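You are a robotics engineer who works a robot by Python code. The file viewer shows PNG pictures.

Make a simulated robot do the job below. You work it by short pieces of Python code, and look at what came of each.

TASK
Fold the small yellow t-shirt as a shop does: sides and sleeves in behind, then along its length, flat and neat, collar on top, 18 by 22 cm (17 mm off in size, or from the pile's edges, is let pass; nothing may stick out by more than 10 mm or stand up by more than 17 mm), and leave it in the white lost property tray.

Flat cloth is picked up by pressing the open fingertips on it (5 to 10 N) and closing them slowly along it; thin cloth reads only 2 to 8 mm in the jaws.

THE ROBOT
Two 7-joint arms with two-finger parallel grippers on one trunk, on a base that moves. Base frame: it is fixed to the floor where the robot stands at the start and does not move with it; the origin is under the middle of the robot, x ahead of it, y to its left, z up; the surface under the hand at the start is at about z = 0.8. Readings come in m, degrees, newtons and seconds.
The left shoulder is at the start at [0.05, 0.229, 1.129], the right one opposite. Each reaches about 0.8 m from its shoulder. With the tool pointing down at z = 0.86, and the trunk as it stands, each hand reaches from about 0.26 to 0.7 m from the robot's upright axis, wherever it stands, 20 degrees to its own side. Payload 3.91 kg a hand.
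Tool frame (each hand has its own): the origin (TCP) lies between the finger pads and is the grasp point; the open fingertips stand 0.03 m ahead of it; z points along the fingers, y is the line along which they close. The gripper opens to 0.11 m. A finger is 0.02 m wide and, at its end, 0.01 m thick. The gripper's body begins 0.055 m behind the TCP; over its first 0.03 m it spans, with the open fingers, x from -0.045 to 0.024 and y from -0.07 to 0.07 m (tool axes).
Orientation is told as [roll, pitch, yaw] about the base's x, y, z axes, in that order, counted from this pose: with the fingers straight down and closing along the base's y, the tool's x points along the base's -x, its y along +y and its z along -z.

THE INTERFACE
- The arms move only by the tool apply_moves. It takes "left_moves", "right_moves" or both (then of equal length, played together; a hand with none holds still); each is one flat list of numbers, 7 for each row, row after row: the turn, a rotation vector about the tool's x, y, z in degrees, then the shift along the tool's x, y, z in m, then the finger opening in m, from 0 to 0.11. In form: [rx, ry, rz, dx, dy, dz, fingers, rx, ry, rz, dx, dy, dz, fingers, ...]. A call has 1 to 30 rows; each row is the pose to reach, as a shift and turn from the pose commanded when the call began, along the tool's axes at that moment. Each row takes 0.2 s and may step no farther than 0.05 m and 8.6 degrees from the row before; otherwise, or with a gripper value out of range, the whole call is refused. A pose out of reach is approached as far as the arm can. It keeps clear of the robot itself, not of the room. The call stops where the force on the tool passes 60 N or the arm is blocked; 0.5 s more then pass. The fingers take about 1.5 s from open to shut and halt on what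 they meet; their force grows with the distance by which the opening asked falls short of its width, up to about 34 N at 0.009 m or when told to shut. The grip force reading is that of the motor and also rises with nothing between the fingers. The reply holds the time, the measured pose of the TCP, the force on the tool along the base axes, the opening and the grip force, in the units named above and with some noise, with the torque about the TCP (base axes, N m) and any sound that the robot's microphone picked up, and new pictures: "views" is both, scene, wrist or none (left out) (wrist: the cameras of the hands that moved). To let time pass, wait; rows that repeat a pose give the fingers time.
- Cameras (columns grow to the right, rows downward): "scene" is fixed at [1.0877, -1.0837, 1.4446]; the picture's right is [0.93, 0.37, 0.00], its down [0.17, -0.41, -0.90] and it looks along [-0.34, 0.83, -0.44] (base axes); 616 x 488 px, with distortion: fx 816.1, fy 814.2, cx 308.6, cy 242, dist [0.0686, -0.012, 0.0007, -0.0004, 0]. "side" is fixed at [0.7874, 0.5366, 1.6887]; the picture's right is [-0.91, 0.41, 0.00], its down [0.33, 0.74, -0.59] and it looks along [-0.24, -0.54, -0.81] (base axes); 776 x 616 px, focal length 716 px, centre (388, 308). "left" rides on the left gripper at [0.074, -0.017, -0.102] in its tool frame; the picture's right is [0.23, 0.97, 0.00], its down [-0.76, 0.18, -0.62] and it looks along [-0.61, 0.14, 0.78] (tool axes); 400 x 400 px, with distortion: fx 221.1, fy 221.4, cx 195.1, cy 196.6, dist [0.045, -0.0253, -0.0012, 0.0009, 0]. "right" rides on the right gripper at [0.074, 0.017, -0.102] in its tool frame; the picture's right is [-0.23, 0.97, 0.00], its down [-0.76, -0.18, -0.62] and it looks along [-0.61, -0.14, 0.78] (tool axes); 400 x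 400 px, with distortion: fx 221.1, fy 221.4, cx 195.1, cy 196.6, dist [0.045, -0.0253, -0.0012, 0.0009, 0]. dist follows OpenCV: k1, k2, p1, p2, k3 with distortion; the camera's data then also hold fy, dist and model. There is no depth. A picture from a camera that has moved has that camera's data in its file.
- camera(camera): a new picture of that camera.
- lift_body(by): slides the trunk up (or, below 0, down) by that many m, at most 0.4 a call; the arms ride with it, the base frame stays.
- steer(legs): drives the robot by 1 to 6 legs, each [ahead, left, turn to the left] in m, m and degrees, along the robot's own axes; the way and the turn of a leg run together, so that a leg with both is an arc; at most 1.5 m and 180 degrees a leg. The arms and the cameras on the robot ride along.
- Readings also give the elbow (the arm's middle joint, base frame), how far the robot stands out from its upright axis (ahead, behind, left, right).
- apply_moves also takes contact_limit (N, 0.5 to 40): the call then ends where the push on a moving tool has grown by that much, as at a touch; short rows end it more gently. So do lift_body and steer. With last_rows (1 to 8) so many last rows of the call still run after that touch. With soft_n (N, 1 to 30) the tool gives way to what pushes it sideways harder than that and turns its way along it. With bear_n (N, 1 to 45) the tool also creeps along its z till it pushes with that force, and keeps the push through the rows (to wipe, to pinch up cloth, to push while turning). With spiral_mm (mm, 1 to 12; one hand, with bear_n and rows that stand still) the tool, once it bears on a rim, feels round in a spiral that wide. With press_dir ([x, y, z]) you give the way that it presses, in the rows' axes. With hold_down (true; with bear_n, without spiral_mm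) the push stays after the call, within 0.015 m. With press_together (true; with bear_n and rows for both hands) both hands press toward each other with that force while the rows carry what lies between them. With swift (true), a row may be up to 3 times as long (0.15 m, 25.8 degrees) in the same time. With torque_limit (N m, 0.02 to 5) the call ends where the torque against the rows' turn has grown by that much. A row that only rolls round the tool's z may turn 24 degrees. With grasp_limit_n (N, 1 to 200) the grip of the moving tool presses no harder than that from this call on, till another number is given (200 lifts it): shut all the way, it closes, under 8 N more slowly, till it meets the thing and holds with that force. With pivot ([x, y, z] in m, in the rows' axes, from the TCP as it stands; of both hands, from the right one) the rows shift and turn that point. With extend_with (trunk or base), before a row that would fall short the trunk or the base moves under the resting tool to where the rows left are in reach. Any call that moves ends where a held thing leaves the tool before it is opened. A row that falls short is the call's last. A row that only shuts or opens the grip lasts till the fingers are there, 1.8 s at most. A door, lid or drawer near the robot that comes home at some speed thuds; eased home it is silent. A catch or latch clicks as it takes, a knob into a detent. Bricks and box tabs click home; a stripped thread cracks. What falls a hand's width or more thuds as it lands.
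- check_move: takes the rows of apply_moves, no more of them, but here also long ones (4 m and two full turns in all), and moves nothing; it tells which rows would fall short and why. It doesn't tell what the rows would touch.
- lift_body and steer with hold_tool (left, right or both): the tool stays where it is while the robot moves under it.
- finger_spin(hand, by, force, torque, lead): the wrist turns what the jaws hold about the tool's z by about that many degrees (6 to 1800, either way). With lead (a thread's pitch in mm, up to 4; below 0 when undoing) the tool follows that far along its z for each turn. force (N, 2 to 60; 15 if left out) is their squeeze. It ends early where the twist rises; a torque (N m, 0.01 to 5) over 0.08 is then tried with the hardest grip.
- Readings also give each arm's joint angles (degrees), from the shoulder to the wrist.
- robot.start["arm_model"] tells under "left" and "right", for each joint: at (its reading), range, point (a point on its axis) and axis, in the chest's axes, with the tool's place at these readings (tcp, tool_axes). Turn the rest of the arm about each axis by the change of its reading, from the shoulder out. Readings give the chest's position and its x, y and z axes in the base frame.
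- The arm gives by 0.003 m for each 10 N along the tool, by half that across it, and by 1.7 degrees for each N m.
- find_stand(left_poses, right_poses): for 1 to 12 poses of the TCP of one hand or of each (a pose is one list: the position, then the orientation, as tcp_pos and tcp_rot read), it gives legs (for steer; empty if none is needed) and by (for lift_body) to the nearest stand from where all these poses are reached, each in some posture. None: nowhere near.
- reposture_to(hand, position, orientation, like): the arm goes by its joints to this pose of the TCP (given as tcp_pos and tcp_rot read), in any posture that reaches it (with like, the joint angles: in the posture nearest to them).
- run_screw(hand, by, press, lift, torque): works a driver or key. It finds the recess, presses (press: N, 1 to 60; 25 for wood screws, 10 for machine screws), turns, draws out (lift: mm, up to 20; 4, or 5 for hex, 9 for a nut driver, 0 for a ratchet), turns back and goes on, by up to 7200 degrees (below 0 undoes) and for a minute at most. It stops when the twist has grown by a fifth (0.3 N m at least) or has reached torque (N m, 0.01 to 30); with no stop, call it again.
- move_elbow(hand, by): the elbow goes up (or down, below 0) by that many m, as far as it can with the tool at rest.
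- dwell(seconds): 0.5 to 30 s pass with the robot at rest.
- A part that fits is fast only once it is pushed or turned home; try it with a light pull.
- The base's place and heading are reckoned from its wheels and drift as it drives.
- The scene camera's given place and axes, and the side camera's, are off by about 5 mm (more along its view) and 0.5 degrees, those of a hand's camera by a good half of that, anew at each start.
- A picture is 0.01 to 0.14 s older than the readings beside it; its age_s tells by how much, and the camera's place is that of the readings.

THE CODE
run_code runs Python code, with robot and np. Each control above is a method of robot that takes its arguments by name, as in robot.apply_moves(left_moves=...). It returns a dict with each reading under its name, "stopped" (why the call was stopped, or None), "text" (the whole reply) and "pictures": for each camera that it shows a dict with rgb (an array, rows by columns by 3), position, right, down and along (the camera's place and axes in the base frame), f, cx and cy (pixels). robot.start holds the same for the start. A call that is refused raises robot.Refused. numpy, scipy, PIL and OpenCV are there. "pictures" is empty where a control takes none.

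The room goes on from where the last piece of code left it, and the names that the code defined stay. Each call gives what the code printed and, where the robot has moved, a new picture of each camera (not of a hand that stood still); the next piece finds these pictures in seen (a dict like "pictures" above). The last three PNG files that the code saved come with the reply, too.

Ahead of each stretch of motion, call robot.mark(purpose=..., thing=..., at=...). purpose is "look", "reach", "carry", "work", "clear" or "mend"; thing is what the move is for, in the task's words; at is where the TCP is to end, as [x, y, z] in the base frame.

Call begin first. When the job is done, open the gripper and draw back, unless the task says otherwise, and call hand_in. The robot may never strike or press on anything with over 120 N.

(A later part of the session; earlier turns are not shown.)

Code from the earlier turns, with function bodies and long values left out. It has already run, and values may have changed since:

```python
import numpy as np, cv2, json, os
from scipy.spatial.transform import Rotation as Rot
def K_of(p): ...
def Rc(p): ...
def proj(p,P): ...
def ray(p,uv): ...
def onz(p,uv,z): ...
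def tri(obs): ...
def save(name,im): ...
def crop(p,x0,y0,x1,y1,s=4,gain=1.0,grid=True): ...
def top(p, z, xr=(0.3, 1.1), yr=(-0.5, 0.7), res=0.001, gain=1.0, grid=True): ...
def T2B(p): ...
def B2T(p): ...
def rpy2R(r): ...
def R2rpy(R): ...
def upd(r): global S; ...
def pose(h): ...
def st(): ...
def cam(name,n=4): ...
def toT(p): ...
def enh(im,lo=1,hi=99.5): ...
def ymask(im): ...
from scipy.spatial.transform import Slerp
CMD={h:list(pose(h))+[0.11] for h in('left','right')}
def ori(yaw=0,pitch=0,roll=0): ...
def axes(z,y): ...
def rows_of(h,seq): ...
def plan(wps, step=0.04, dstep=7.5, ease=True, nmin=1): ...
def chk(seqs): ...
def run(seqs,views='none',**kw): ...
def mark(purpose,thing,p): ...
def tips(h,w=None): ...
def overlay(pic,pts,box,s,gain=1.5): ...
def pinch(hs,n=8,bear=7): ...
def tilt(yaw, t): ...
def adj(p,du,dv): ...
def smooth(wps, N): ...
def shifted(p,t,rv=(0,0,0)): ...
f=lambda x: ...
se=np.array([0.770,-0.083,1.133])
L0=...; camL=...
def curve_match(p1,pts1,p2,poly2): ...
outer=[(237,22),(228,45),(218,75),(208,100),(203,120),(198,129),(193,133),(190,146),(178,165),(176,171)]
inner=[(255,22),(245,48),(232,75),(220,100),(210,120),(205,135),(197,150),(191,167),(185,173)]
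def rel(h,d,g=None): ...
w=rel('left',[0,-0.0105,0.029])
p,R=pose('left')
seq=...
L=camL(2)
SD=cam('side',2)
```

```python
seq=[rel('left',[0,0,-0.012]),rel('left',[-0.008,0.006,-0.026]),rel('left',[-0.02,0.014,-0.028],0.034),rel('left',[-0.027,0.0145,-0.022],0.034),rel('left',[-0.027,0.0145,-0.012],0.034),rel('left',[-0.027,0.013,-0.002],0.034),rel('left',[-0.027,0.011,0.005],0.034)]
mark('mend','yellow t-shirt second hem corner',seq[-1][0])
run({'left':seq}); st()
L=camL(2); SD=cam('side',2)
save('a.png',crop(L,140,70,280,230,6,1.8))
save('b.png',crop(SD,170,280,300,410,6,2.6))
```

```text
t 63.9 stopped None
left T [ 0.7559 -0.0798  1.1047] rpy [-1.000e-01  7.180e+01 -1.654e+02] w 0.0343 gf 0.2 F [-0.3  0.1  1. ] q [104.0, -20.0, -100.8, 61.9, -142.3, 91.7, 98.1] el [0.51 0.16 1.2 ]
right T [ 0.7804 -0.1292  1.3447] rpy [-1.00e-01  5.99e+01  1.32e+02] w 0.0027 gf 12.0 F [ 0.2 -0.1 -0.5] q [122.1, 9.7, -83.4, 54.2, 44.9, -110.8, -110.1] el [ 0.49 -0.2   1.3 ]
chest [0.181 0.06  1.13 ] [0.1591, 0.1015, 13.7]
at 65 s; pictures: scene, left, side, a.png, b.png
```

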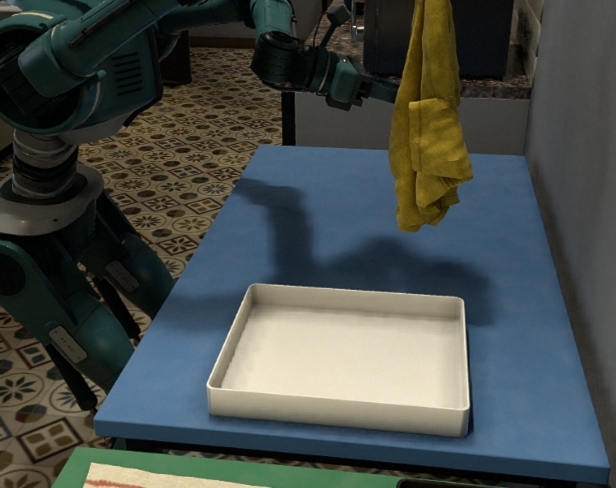

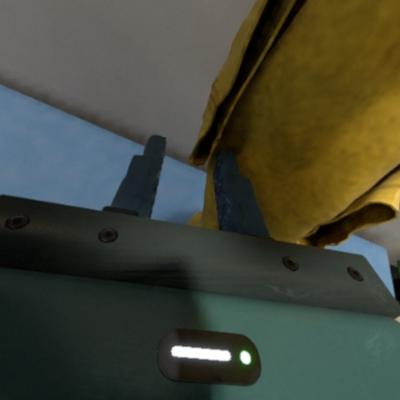

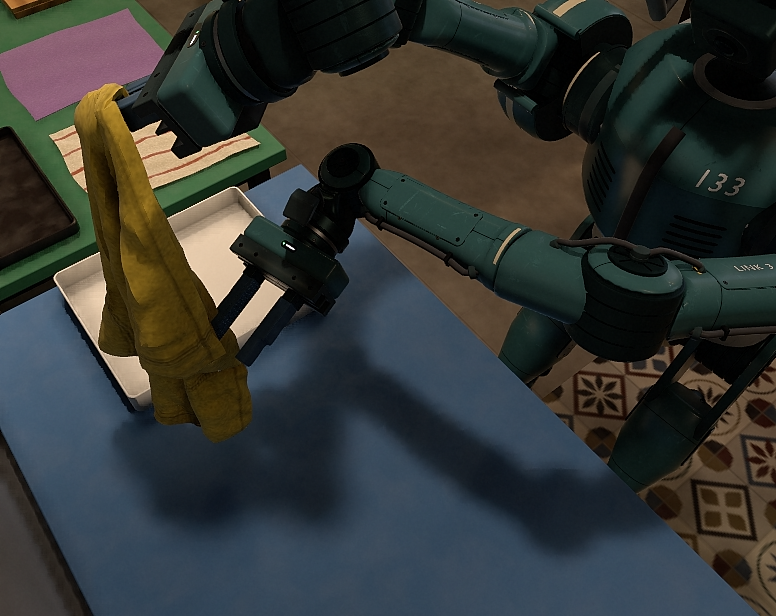

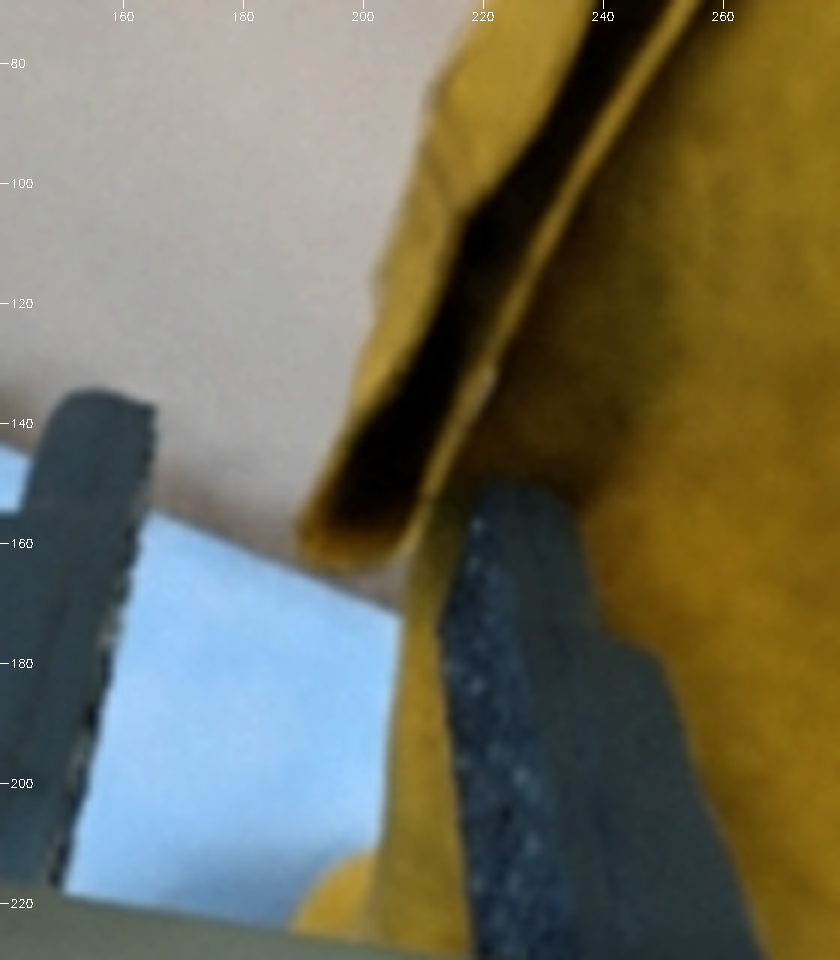

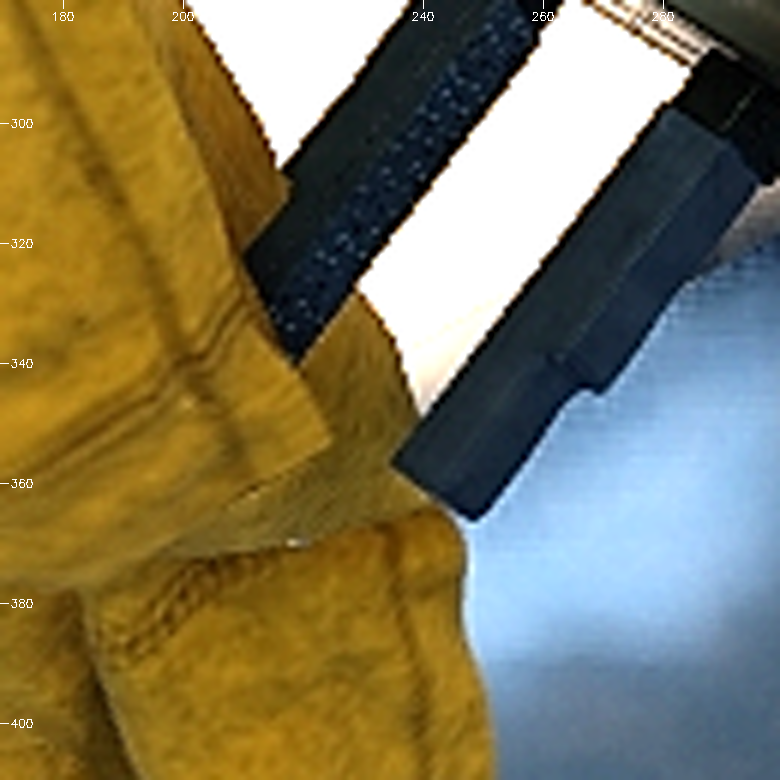

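```python
p,R=pose('left'); SDc=adj(SD,1,3.5)
print(proj(SDc,tips('left')).round(1))
for n,a,b in [('V',(189,159),(224.5,353)),('seam',(216,107),(211,330)),('kink',(206,133),(220,343))]:
    X,e=tri([(L,a),(SDc,b)]); print(n,(R.T@(X-p)).round(4),e)
SC=cam('scene',2)
save('a.png',crop(SC,350,40,480,180,7,2.4))
save('b.png',crop(L,150,0,400,260,3.6,1.8))
```

```text
[[241.5 362.5]
 [233.7 356.3]
 [248.8 367.7]
 [241.1 361.7]
 [217.2 344.9]
 [208.8 338.4]
 [210.2 339.9]
 [201.7 333.3]]
V [-0.0038  0.0007  0.0323] [array([ 0.6, -0.2]), array([0.4, 0.2])]
seam [0.035  0.0064 0.023 ] [array([-1.2,  0.4]), array([-0.6, -0.4])]
kink [0.0166 0.0036 0.0277] [array([-4.7,  1.6]), array([-2.7, -1.6])]
at 66 s; pictures: a.png, b.png
```

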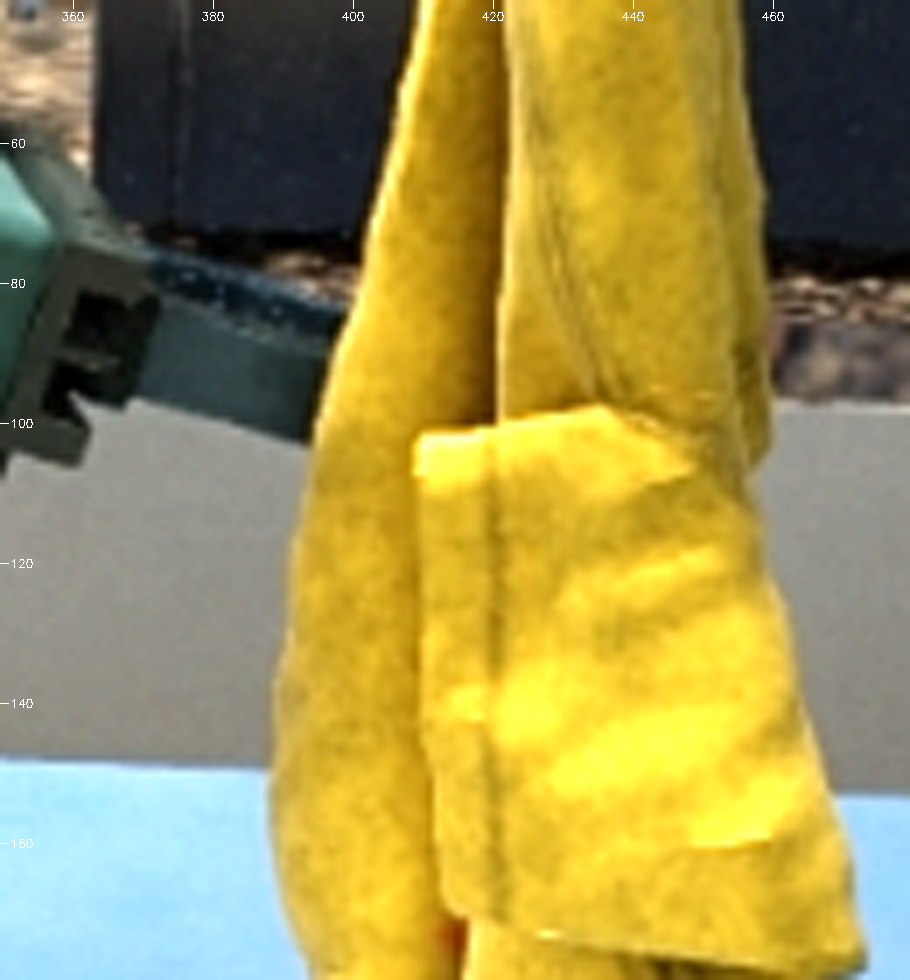

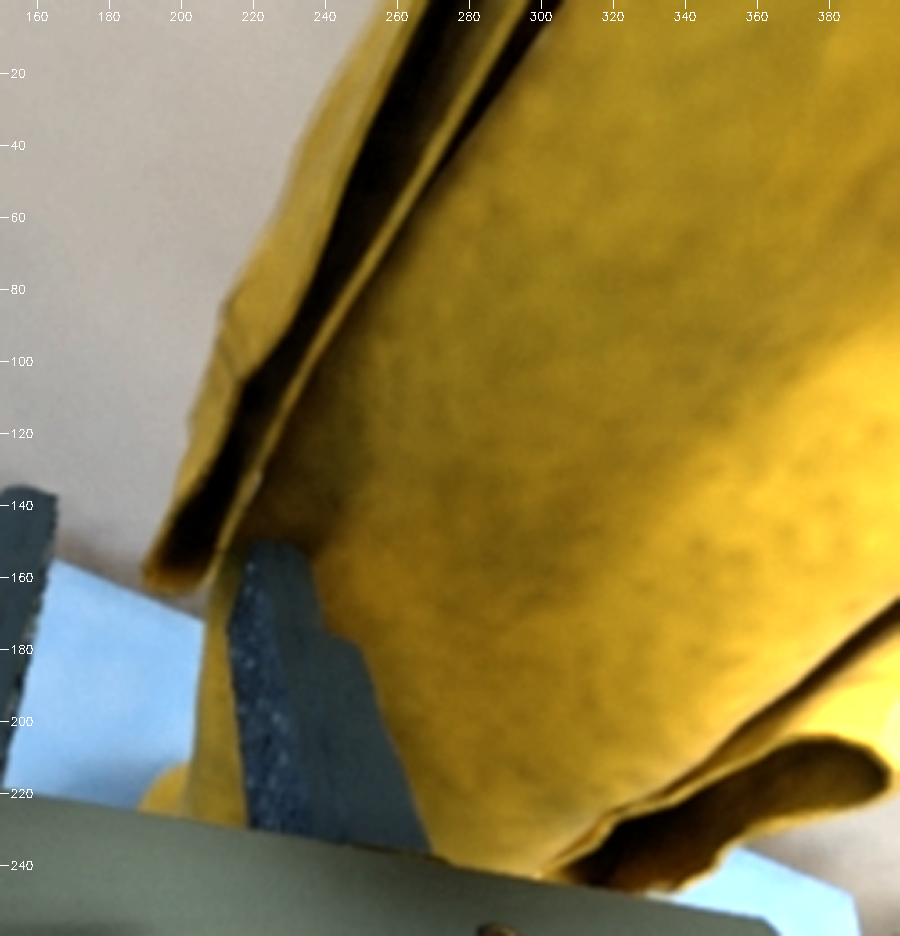

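```python
seq=[rel('left',[0.002,-0.006,0.001]),rel('left',[0.004,-0.014,0.004]),rel('left',[0.005,-0.022,0.007]),rel('left',[0.005,-0.030,0.010]),rel('left',[0.005,-0.036,0.012])]
mark('reach','yellow t-shirt second hem corner',seq[-1][0])
run({'left':seq}); st()
L=camL(2); SD=cam('side',2)
save('a.png',crop(L,140,70,280,230,6,1.8))
save('b.png',crop(SD,180,300,310,430,6,2.6))
```

```text
t 67.3 stopped None
left T [ 0.7593 -0.0422  1.1059] rpy [ 1.000e-01  7.180e+01 -1.653e+02] w 0.0343 gf 0.1 F [-0.1 -0.2  0.9] q [104.9, -12.3, -101.0, 71.7, -142.7, 92.9, 99.9] el [0.52 0.2  1.2 ]
right T [ 0.7804 -0.1292  1.3447] rpy [-1.000e-01  5.990e+01  1.319e+02] w 0.0027 gf 11.3 F [ 0.2 -0.1 -0.6] q [122.1, 9.7, -83.4, 54.2, 44.9, -110.8, -110.1] el [ 0.49 -0.2   1.3 ]
chest [0.181 0.06  1.13 ] [0.1591, 0.1015, 13.7]
at 68 s; pictures: scene, left, side, a.png, b.png
```

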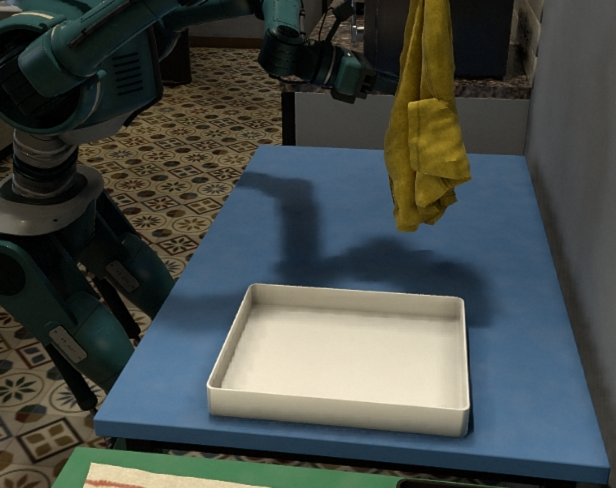

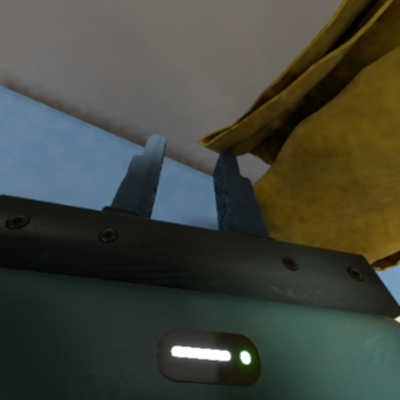

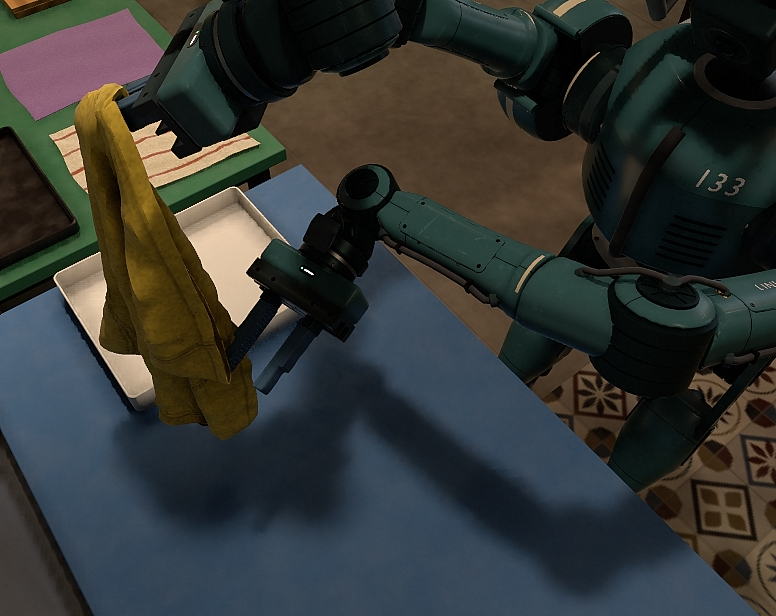

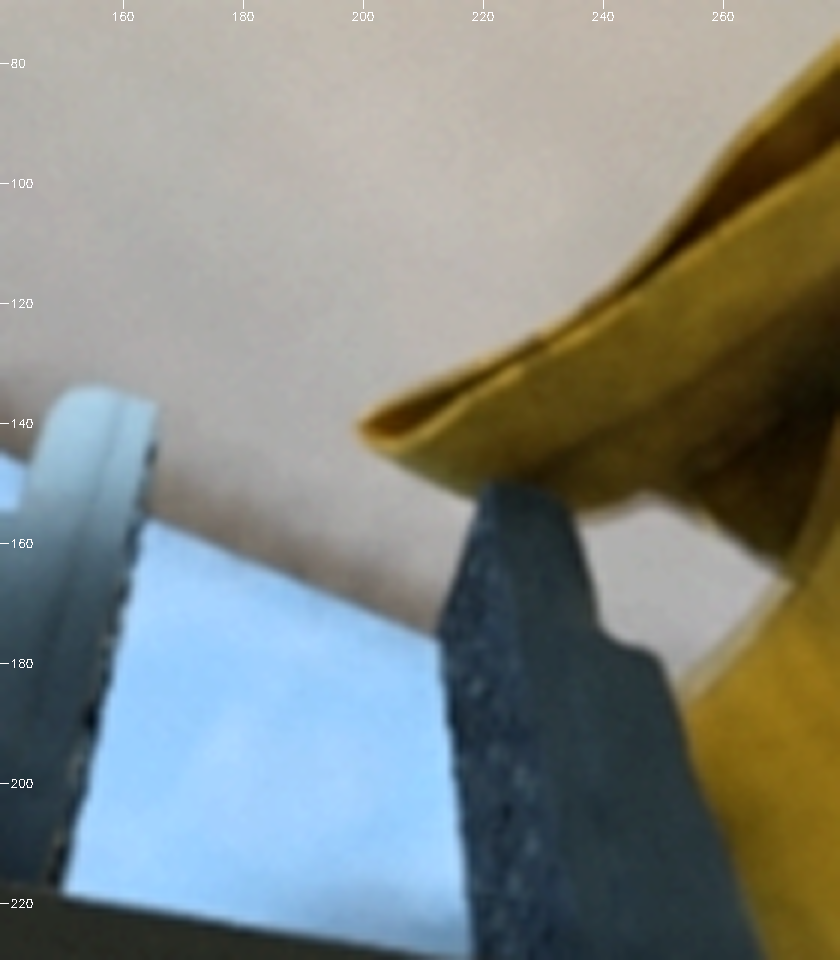

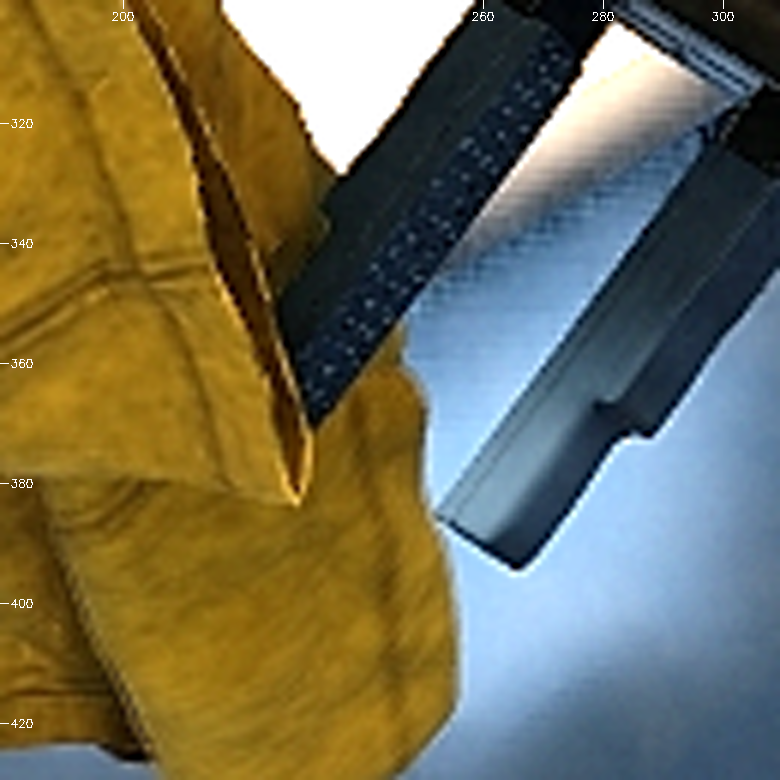

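```python
p,R=pose('left'); SDc=adj(SD,1,3.5)
print(proj(SDc,tips('left')).round(1))
pts={}
for n,a,b in [('V',(199.5,141),(229,383)),('seam',(243,112),(215,344)),('stitchV',(224,153),(217,380))]:
    X,e=tri([(L,a),(SDc,b)]); pts[n]=X; print(n,X.round(4),(R.T@(X-p)).round(4),e)
for X,q,e in curve_match(SDc,[(220,381),(210,379),(200,378),(190,378)],L,[(200,143),(218,152),(237,156),(248,151),(256,156),(272,166)]): print('rim',X.round(4),(R.T@(X-p)).round(4),q,e)
for X,q,e in curve_match(SDc,[(231,375),(228,362),(222,345),(217,330)],L,[(203,143),(215,138),(232,128),(250,115),(278,93)]): print('inner',X.round(4),(R.T@(X-p)).round(4),q,e)
print(tips('left').round(4))
```

```text
[[258.2 389.8]
 [250.6 384.2]
 [265.8 395.3]
 [258.3 389.8]
 [232.9 371.2]
 [224.8 365.2]
 [225.7 365.9]
 [217.4 359.8]]
V [ 0.8002 -0.0364  1.0988] [0.0061 0.0046 0.0412] [array([-0.8,  0.2]), array([-0.6, -0.3])]
seam [ 0.7945 -0.056   1.1354] [0.0375 0.0222 0.0199] [array([ 2.1, -0.6]), array([0.9, 0.8])]
stitchV [ 0.8068 -0.054   1.0899] [-0.0018  0.0234  0.0458] [array([-3.2,  0.8]), array([-2.1, -1.4])]
rim [ 0.8047 -0.0467  1.0928] [0.0009 0.0158 0.0447] [212. 149.] 0.0
rim [ 0.8107 -0.0575  1.0884] [-0.0024  0.0277  0.049 ] [226. 154.] 0.1
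rim [ 0.8173 -0.0669  1.0847] [-0.0045  0.0384  0.054 ] [237. 156.] 0.0
rim [ 0.8251 -0.0726  1.0851] [-0.0023  0.0459  0.0597] [246. 152.] 0.2
inner [ 0.7948 -0.0397  1.1034] [0.0085 0.0065 0.034 ] [203. 143.] 1.1
inner [ 0.7915 -0.0466  1.1145] [0.0175 0.0123 0.0259] [216. 138.] 0.1
inner [ 0.7894 -0.0554  1.1311] [0.0319 0.0203 0.0166] [239. 123.] 0.0
inner [ 0.7875 -0.062   1.1464] [0.0454 0.0262 0.0085] [263. 104.] 0.0
[[ 0.7796 -0.0193  1.087 ]
 [ 0.7856 -0.0177  1.106 ]
 [ 0.7771 -0.0096  1.087 ]
 [ 0.7831 -0.008   1.106 ]
 [ 0.7882 -0.0525  1.087 ]
 [ 0.7943 -0.0509  1.106 ]
 [ 0.7907 -0.0621  1.087 ]
 [ 0.7968 -0.0605  1.106 ]]
at 68 s; pictures: none, as the robot has not moved
```

```python
c0=tips('left')[5]+(CMD['left'][0]-pose('left')[0]); c1=c0+np.array([0.008,-0.009,0.001])
seq=[]
N=10
for k in range(1,N+1):
    t=k/N; R=tilt(195-62*t,72); w=0.034+0.008*min(1,2*t)
    seq.append((c0+(c1-c0)*t**1.5-R@[0.01,w/2,0.03],R,w))
c=chk({'left':seq}); print(c)
if 'every row' in c:
    mark('reach','yellow t-shirt second hem corner',seq[-1][0])
    run({'left':seq}); st()
    L=camL(2); SD=cam('side',2)
    save('a.png',crop(L,140,70,280,230,6,1.8))
    save('b.png',crop(SD,170,310,300,440,6,2.6))
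```

```text
every row is in reach
t 71.1 stopped None
left T [ 0.7962 -0.0222  1.1067] rpy [  0.2  71.9 133. ] w 0.0402 gf 0.1 F [-0.4 -0.3  0.4] q [108.0, 17.5, -109.0, 84.6, -134.1, 16.3, 66.8] el [0.52 0.36 1.22]
right T [ 0.7803 -0.1293  1.3448] rpy [-1.000e-01  5.990e+01  1.319e+02] w 0.0027 gf 11.3 F [-0.  -0.1 -0.7] q [122.2, 9.6, -83.4, 54.1, 44.9, -110.8, -110.2] el [ 0.49 -0.2   1.3 ]
chest [0.181 0.06  1.13 ] [0.1591, 0.1015, 13.7]
at 71 s; pictures: scene, left, side, a.png, b.png
```

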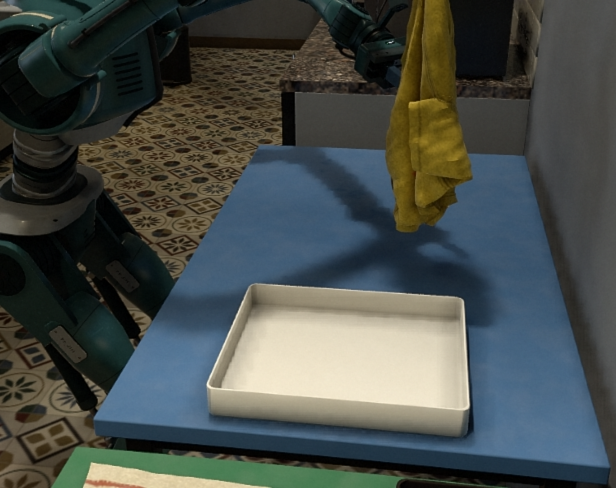

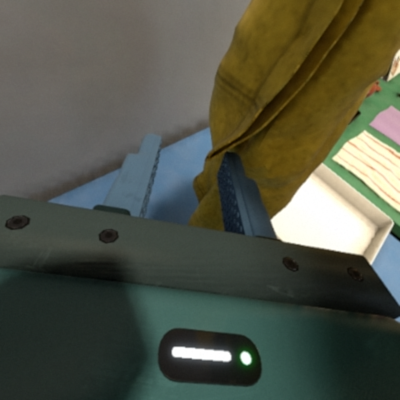

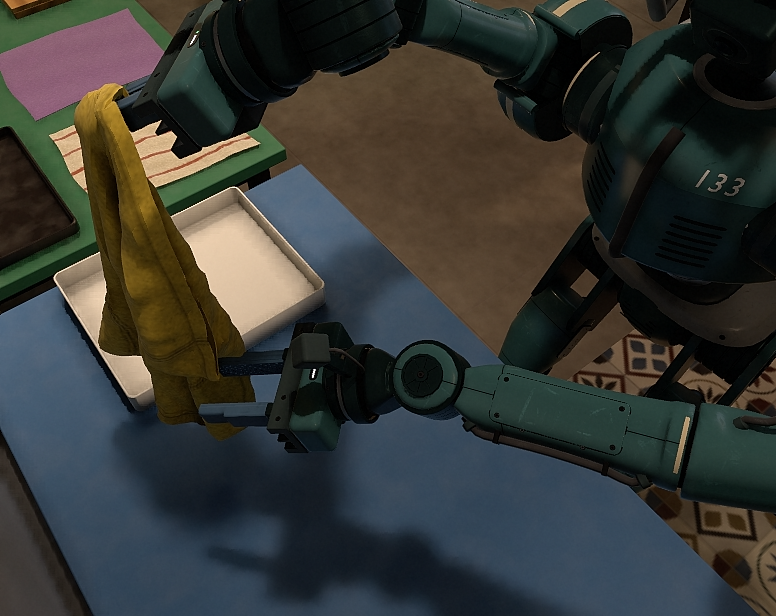

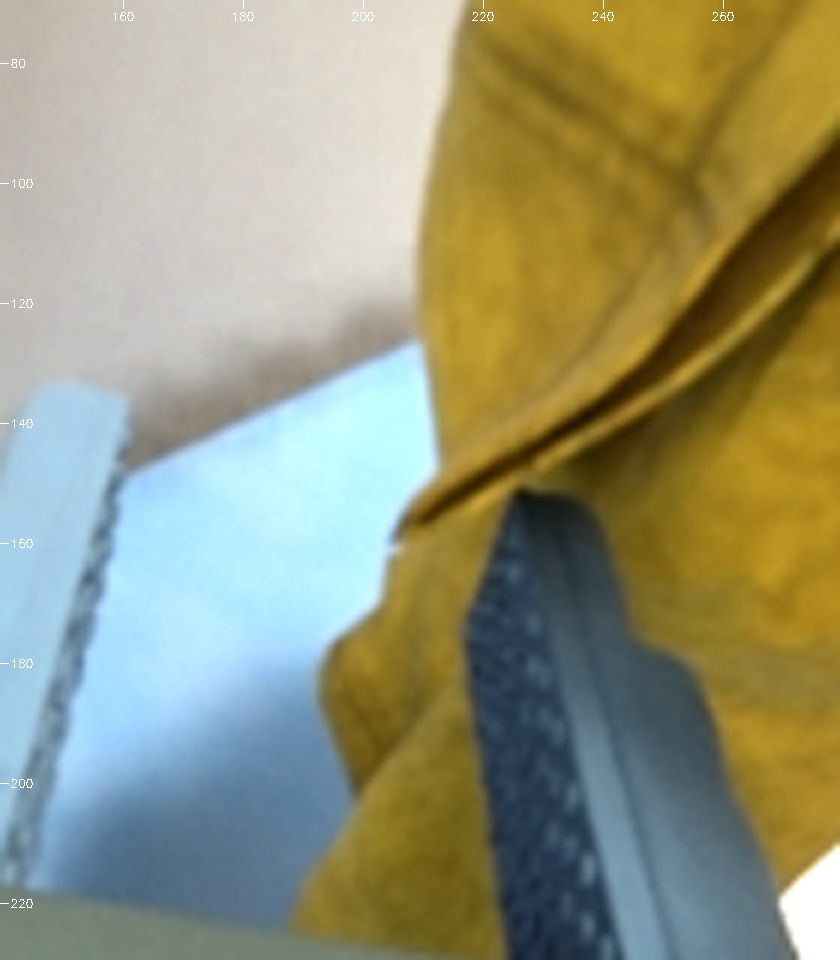

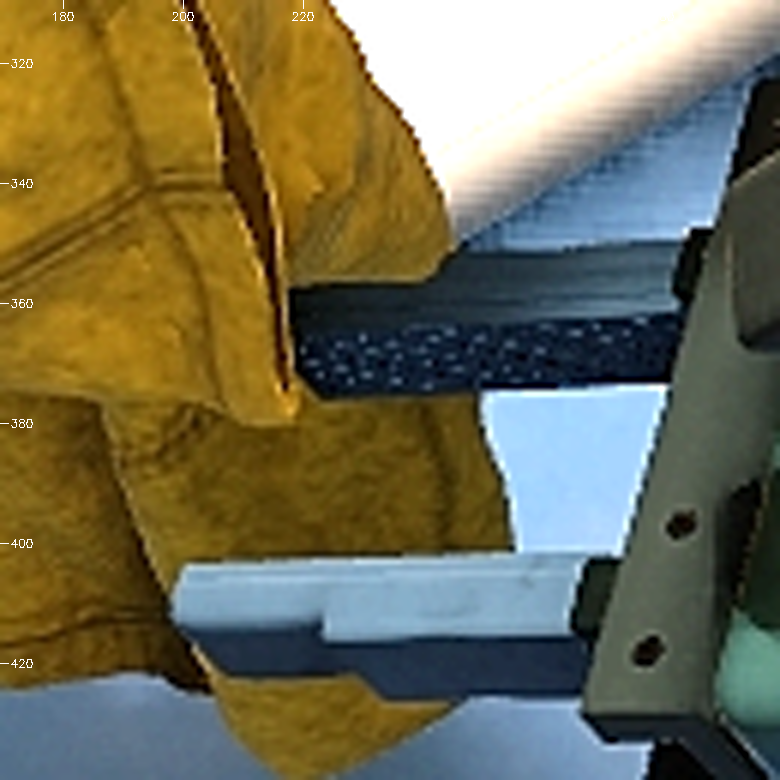

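```python
p,R=pose('left'); 
print(proj(SD,tips('left')).round(1))
SDc=adj(SD,1,3.5)
for n,a,b in [('V',(205,160),(218,380)),('seam',(258,110),(207,341)),('stitch seam',(254,99),(194,341))]:
    X,e=tri([(L,a),(SDc,b)]); print(n,X.round(4),(R.T@(X-p)).round(4),e)
for X,q,e in curve_match(SDc,[(210,379),(200,376),(190,375),(175,374)],L,[(205,160),(212,148),(210,128),(209,115),(212,95),(217,70)]): print('rim',X.round(4),(R.T@(X-p)).round(4),q,e)
for X,q,e in curve_match(SDc,[(219,373),(218,362),(216,345),(211,330)],L,[(208,157),(226,148),(250,135),(265,122),(280,108),(310,75)]): print('inner',X.round(4),(R.T@(X-p)).round(4),q,e)
save('a.png',overlay(SD,tips('left'),(185,335,255,425),10,2.6))
```

```text
[[208.6 407.5]
 [198.  396.7]
 [205.3 416.9]
 [194.5 406.1]
 [221.4 371.5]
 [211.4 360.2]
 [224.4 362.9]
 [214.6 351.5]]
V [ 0.8065 -0.0449  1.1015] [0.0024 0.0079 0.0241] [array([-1.8,  1.1]), array([-0.4, -1.3])]
seam [ 0.7985 -0.064   1.1382] [0.04   0.0267 0.0209] [array([-2.5,  0.6]), array([ 0.2, -1.4])]
stitch seam [ 0.8077 -0.0732  1.136 ] [0.0419 0.0263 0.0339] [array([-2.6,  0.7]), array([ 0.2, -1.5])]
rim [ 0.8112 -0.0548  1.0925] [-0.0029  0.0111  0.0369] [205. 159.] 0.1
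rim [ 0.8167 -0.0663  1.0886] [-0.0028  0.0149  0.0497] [210. 152.] 0.1
rim [ 0.8231 -0.0781  1.0816] [-0.0055  0.0182  0.0642] [212. 147.] 0.1
rim [ 0.8344 -0.087   1.0833] [0.0006 0.016  0.0772] [211. 133.] 0.1
inner [ 0.8035 -0.0447  1.1091] [0.0089 0.01   0.0197] [210. 156.] 0.3
inner [ 0.7992 -0.0513  1.1161] [0.0162 0.0176 0.0194] [225. 148.] 0.3
inner [ 0.7932 -0.0612  1.1277] [0.0282 0.0288 0.0188] [251. 134.] 0.2
inner [ 0.7907 -0.0701  1.1401] [0.0415 0.0366 0.0195] [275. 113.] 0.1
at 71 s; pictures: a.png
```

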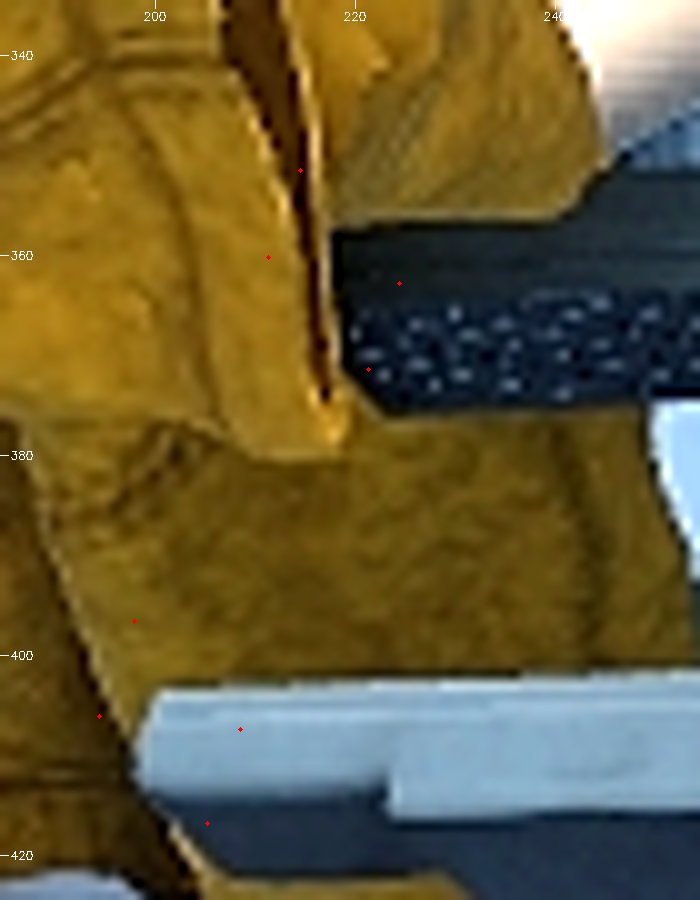

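```python
seq=[rel('left',[0.001,0.0,0.008],0.036),rel('left',[0.003,0.0,0.02],0.032),rel('left',[0.004,0.0,0.028],0.028)]
mark('reach','yellow t-shirt second hem corner',seq[-1][0])
run({'left':seq}); st()
L=camL(2); SD=cam('side',2)
save('a.png',crop(L,140,70,280,230,6,1.8))
save('b.png',overlay(SD,tips('left'),(160,335,240,425),10,2.6))
```

```text
t 72.5 stopped None
left T [ 0.8153 -0.0431  1.1026] rpy [  0.4  71.9 133.3] w 0.0285 gf 0.1 F [-0.3 -0.4  0.5] q [108.7, 11.4, -112.5, 76.6, -131.1, 12.6, 67.1] el [0.53 0.33 1.22]
right T [ 0.7804 -0.129   1.345 ] rpy [-1.00e-01  5.99e+01  1.32e+02] w 0.0027 gf 11.4 F [ 0.  -0.2 -0.5] q [122.2, 9.5, -83.4, 53.9, 44.9, -110.8, -110.3] el [ 0.49 -0.2   1.3 ]
chest [0.181 0.06  1.129] [0.1591, 0.1015, 13.7]
at 73 s; pictures: scene, left, side, a.png, b.png
```

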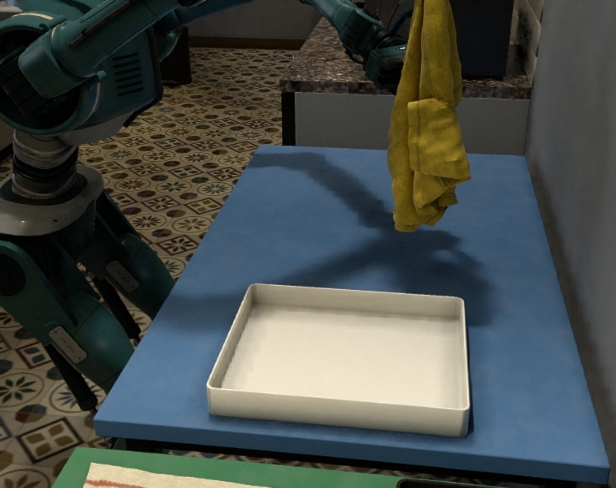

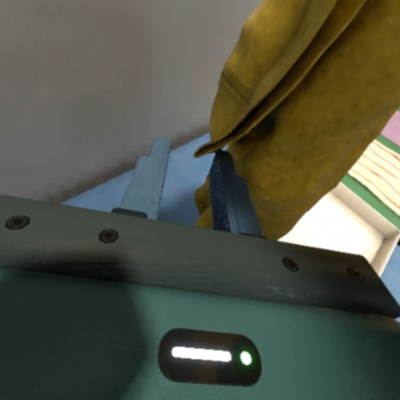

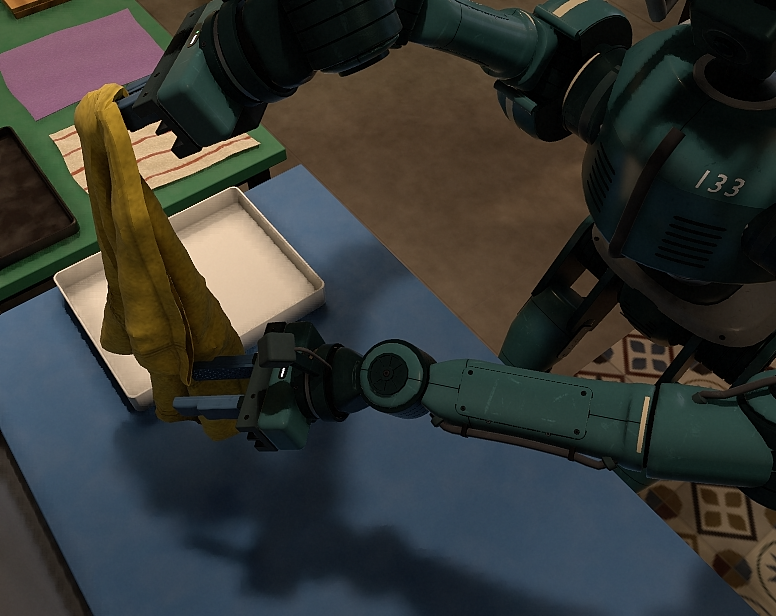

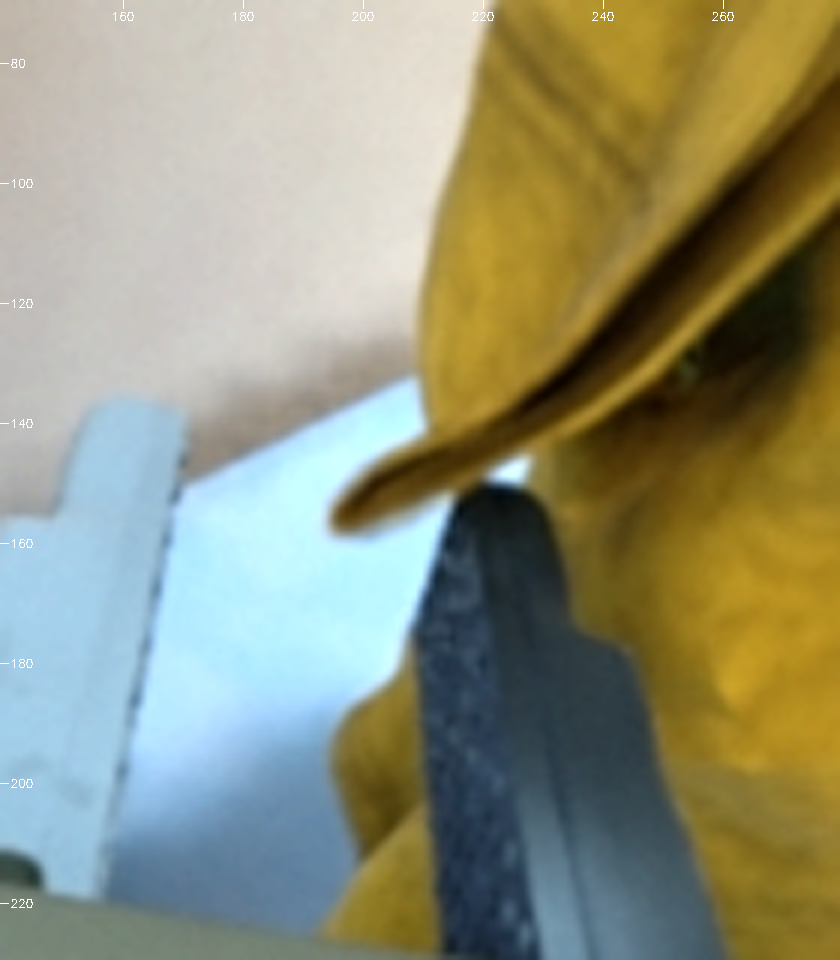

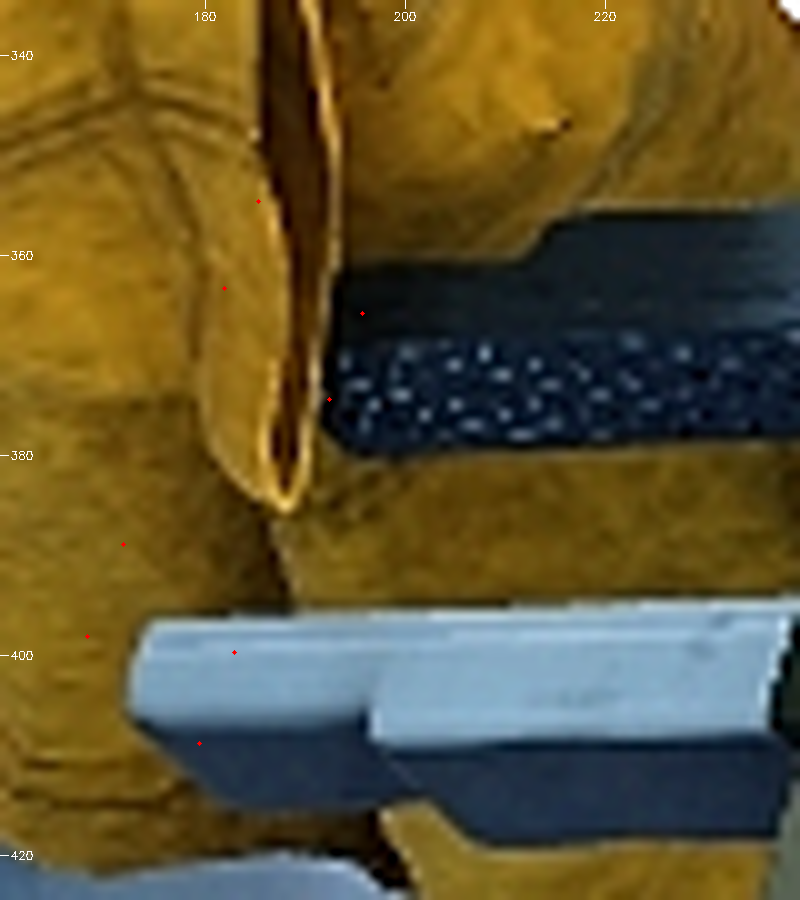

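```python
p,R1,w0=CMD['left']
c0=p+R1@[0.01,w0/2,0.025]
seq=[]
for k in range(1,7):
    R=R1@Rot.from_euler('z',7.3*k,degrees=True).as_matrix(); w=w0-0.001*k
    seq.append((c0-R@[0.01,w/2,0.025],R,w))
for w in (0.014,0.006,0.0,0.0,0.0):
    seq.append((c0-R@[0.01,max(w,0.003)/2,0.025],R,w))
c=chk({'left':seq}); print(c)
if 'every row' in c:
    mark('reach','yellow t-shirt second hem corner',seq[-1][0])
    run({'left':seq}); st()
    L=camL(2); SD=cam('side',2)
    save('a.png',crop(L,140,70,280,230,6,1.8))
    save('b.png',overlay(SD,tips('left'),(160,335,240,425),10,2.6))
```

```text
every row is in reach
t 75.2 stopped None
left T [ 0.8114 -0.0477  1.1057] rpy [-64.7  43.4  60.7] w 0.0023 gf 31.6 F [-0.3 -0.3  0.5] q [113.1, 9.2, -118.5, 77.0, -141.5, 10.0, 39.9] el [0.52 0.32 1.24]
right T [ 0.7803 -0.1292  1.3448] rpy [-1.00e-01  5.99e+01  1.32e+02] w 0.0027 gf 11.7 F [ 0.1 -0.1 -0.7] q [122.3, 9.5, -83.4, 53.8, 44.9, -110.7, -110.4] el [ 0.49 -0.2   1.3 ]
chest [0.181 0.06  1.129] [0.1591, 0.1015, 13.7]
at 75 s; pictures: scene, left, side, a.png, b.png
```

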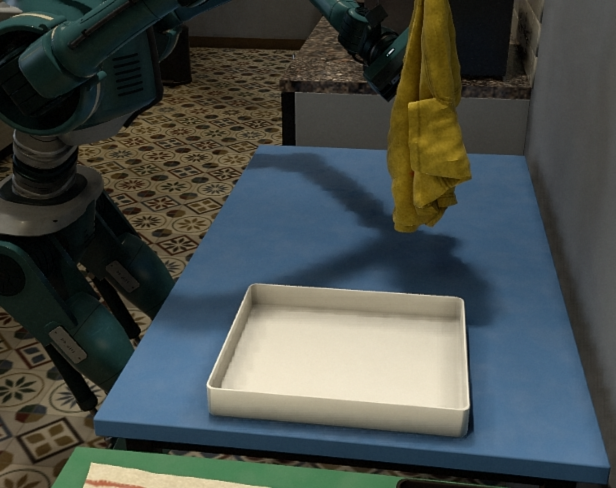

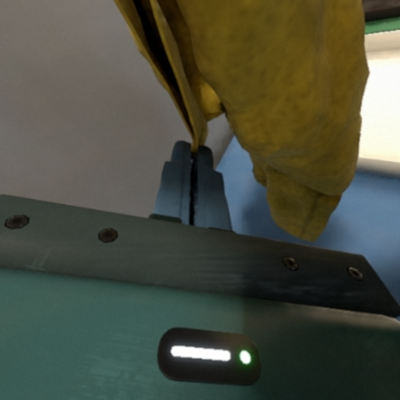

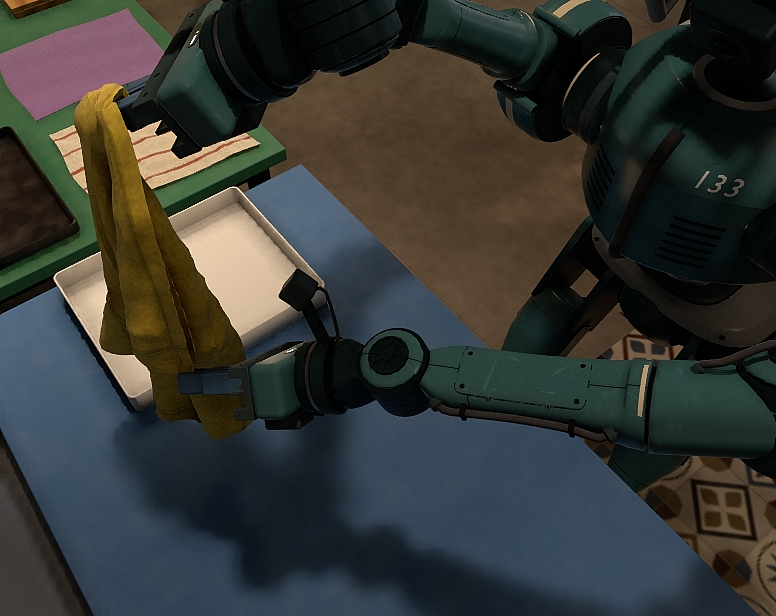

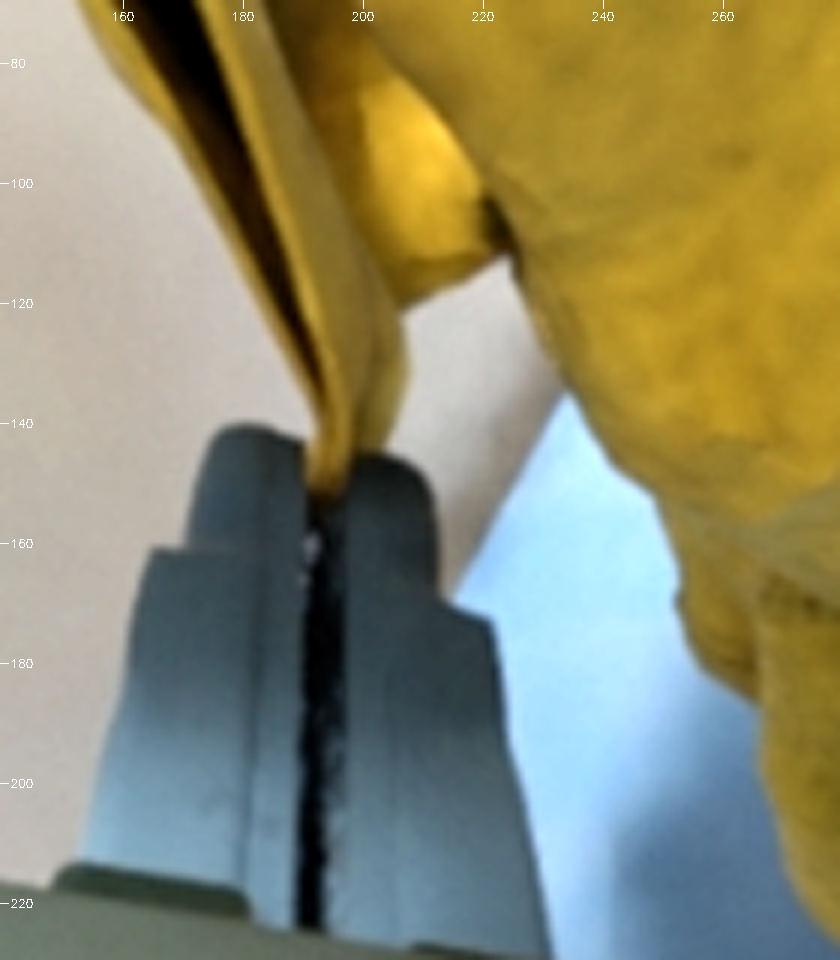

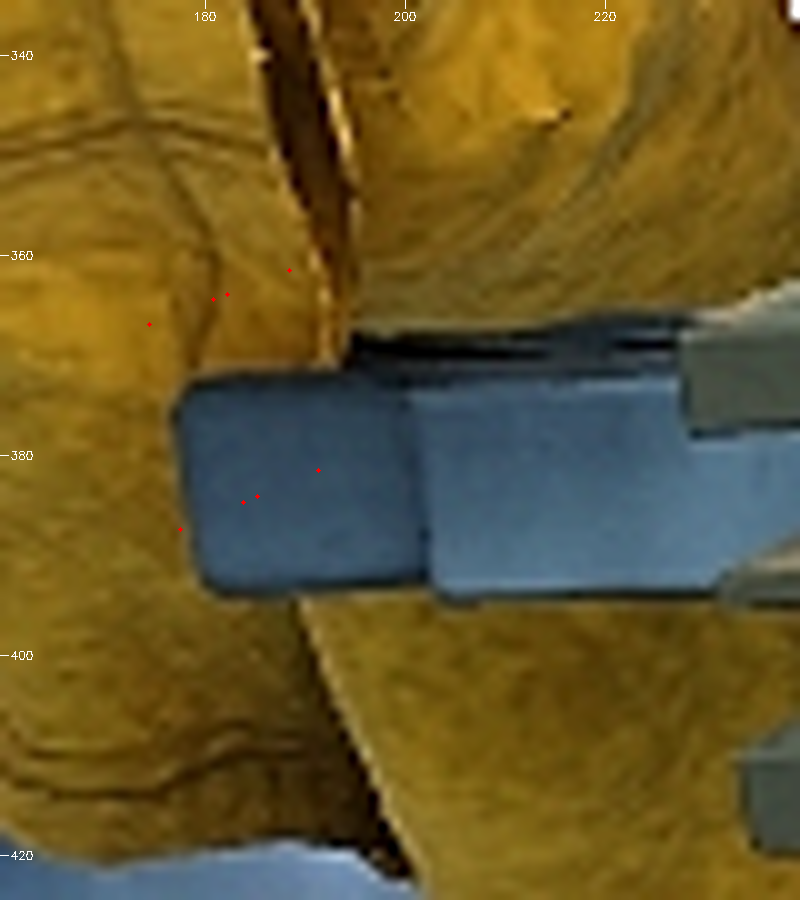

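```python
def zx(z,x):
    z=np.array(z,float); z/=np.linalg.norm(z); x=np.array(x,float); x-=z*(x@z); x/=np.linalg.norm(x)
    return np.stack([x,np.cross(z,x),z],1)
def tipw(tip,R,g=None): return (np.array(tip,float)-R@[0,0,0.025],R,g)
def tip(h): return CMD[h][0]+CMD[h][1]@[0,0,0.025]
RL=zx([0.66,-0.2,-0.72],[0,-1,0]); RR=tilt(-140,48)
RLm=Slerp([0,1],Rot.from_matrix([CMD['left'][1],RL]))(0.5).as_matrix(); RRm=Slerp([0,1],Rot.from_matrix([CMD['right'][1],RR]))(0.5).as_matrix()
sq=smooth({'right':[tipw([0.75,-0.125,1.315],RRm),tipw([0.70,-0.095,1.29],RR)],'left':[tipw([0.77,0.06,1.18],RLm),tipw([0.70,0.15,1.29],RL)]},20)
print(np.round([np.linalg.norm((a[0]+a[1]@[0,0,.025])-(b[0]+b[1]@[0,0,.025])) for a,b in zip(sq['left'],sq['right'])],3))
c=chk(sq); print(c)
if 'every row' in c:
    mark('work','yellow t-shirt',sq['left'][-1][0])
    run(sq); upd(robot.dwell(seconds=1.0)); st()
    SD=cam('side',1); SC=cam('scene',1)
    save('a.png',crop(SD,200,50,560,520,2.2,2.0))
    save('b.png',crop(SC,290,0,440,220,4.5,2.2))
```

```text
[0.25  0.249 0.247 0.244 0.241 0.238 0.235 0.233 0.231 0.23  0.229 0.23
 0.231 0.233 0.235 0.238 0.241 0.243 0.244 0.245]
every row is in reach
t 82.0 stopped None
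left T [0.6841 0.155  1.3079] rpy [-43.    8.7  81.9] w 0.0023 gf 31.9 F [-0.2 -0.3 -0.3] q [126.5, 31.1, -79.5, 88.7, -88.7, 87.4, -33.0] el [0.45 0.43 1.3 ]
right T [ 0.6863 -0.1062  1.3066] rpy [ 1.0e-01  4.8e+01 -1.4e+02] w 0.0027 gf 12.2 F [ 0.   0.2 -0.4] q [108.3, 42.1, -55.8, 89.3, 94.2, -89.0, -166.5] el [ 0.46 -0.36  1.22]
chest [0.181 0.06  1.13 ] [0.1591, 0.1015, 13.7]
at 83 s; pictures: scene, right, left, side, a.png, b.png
```

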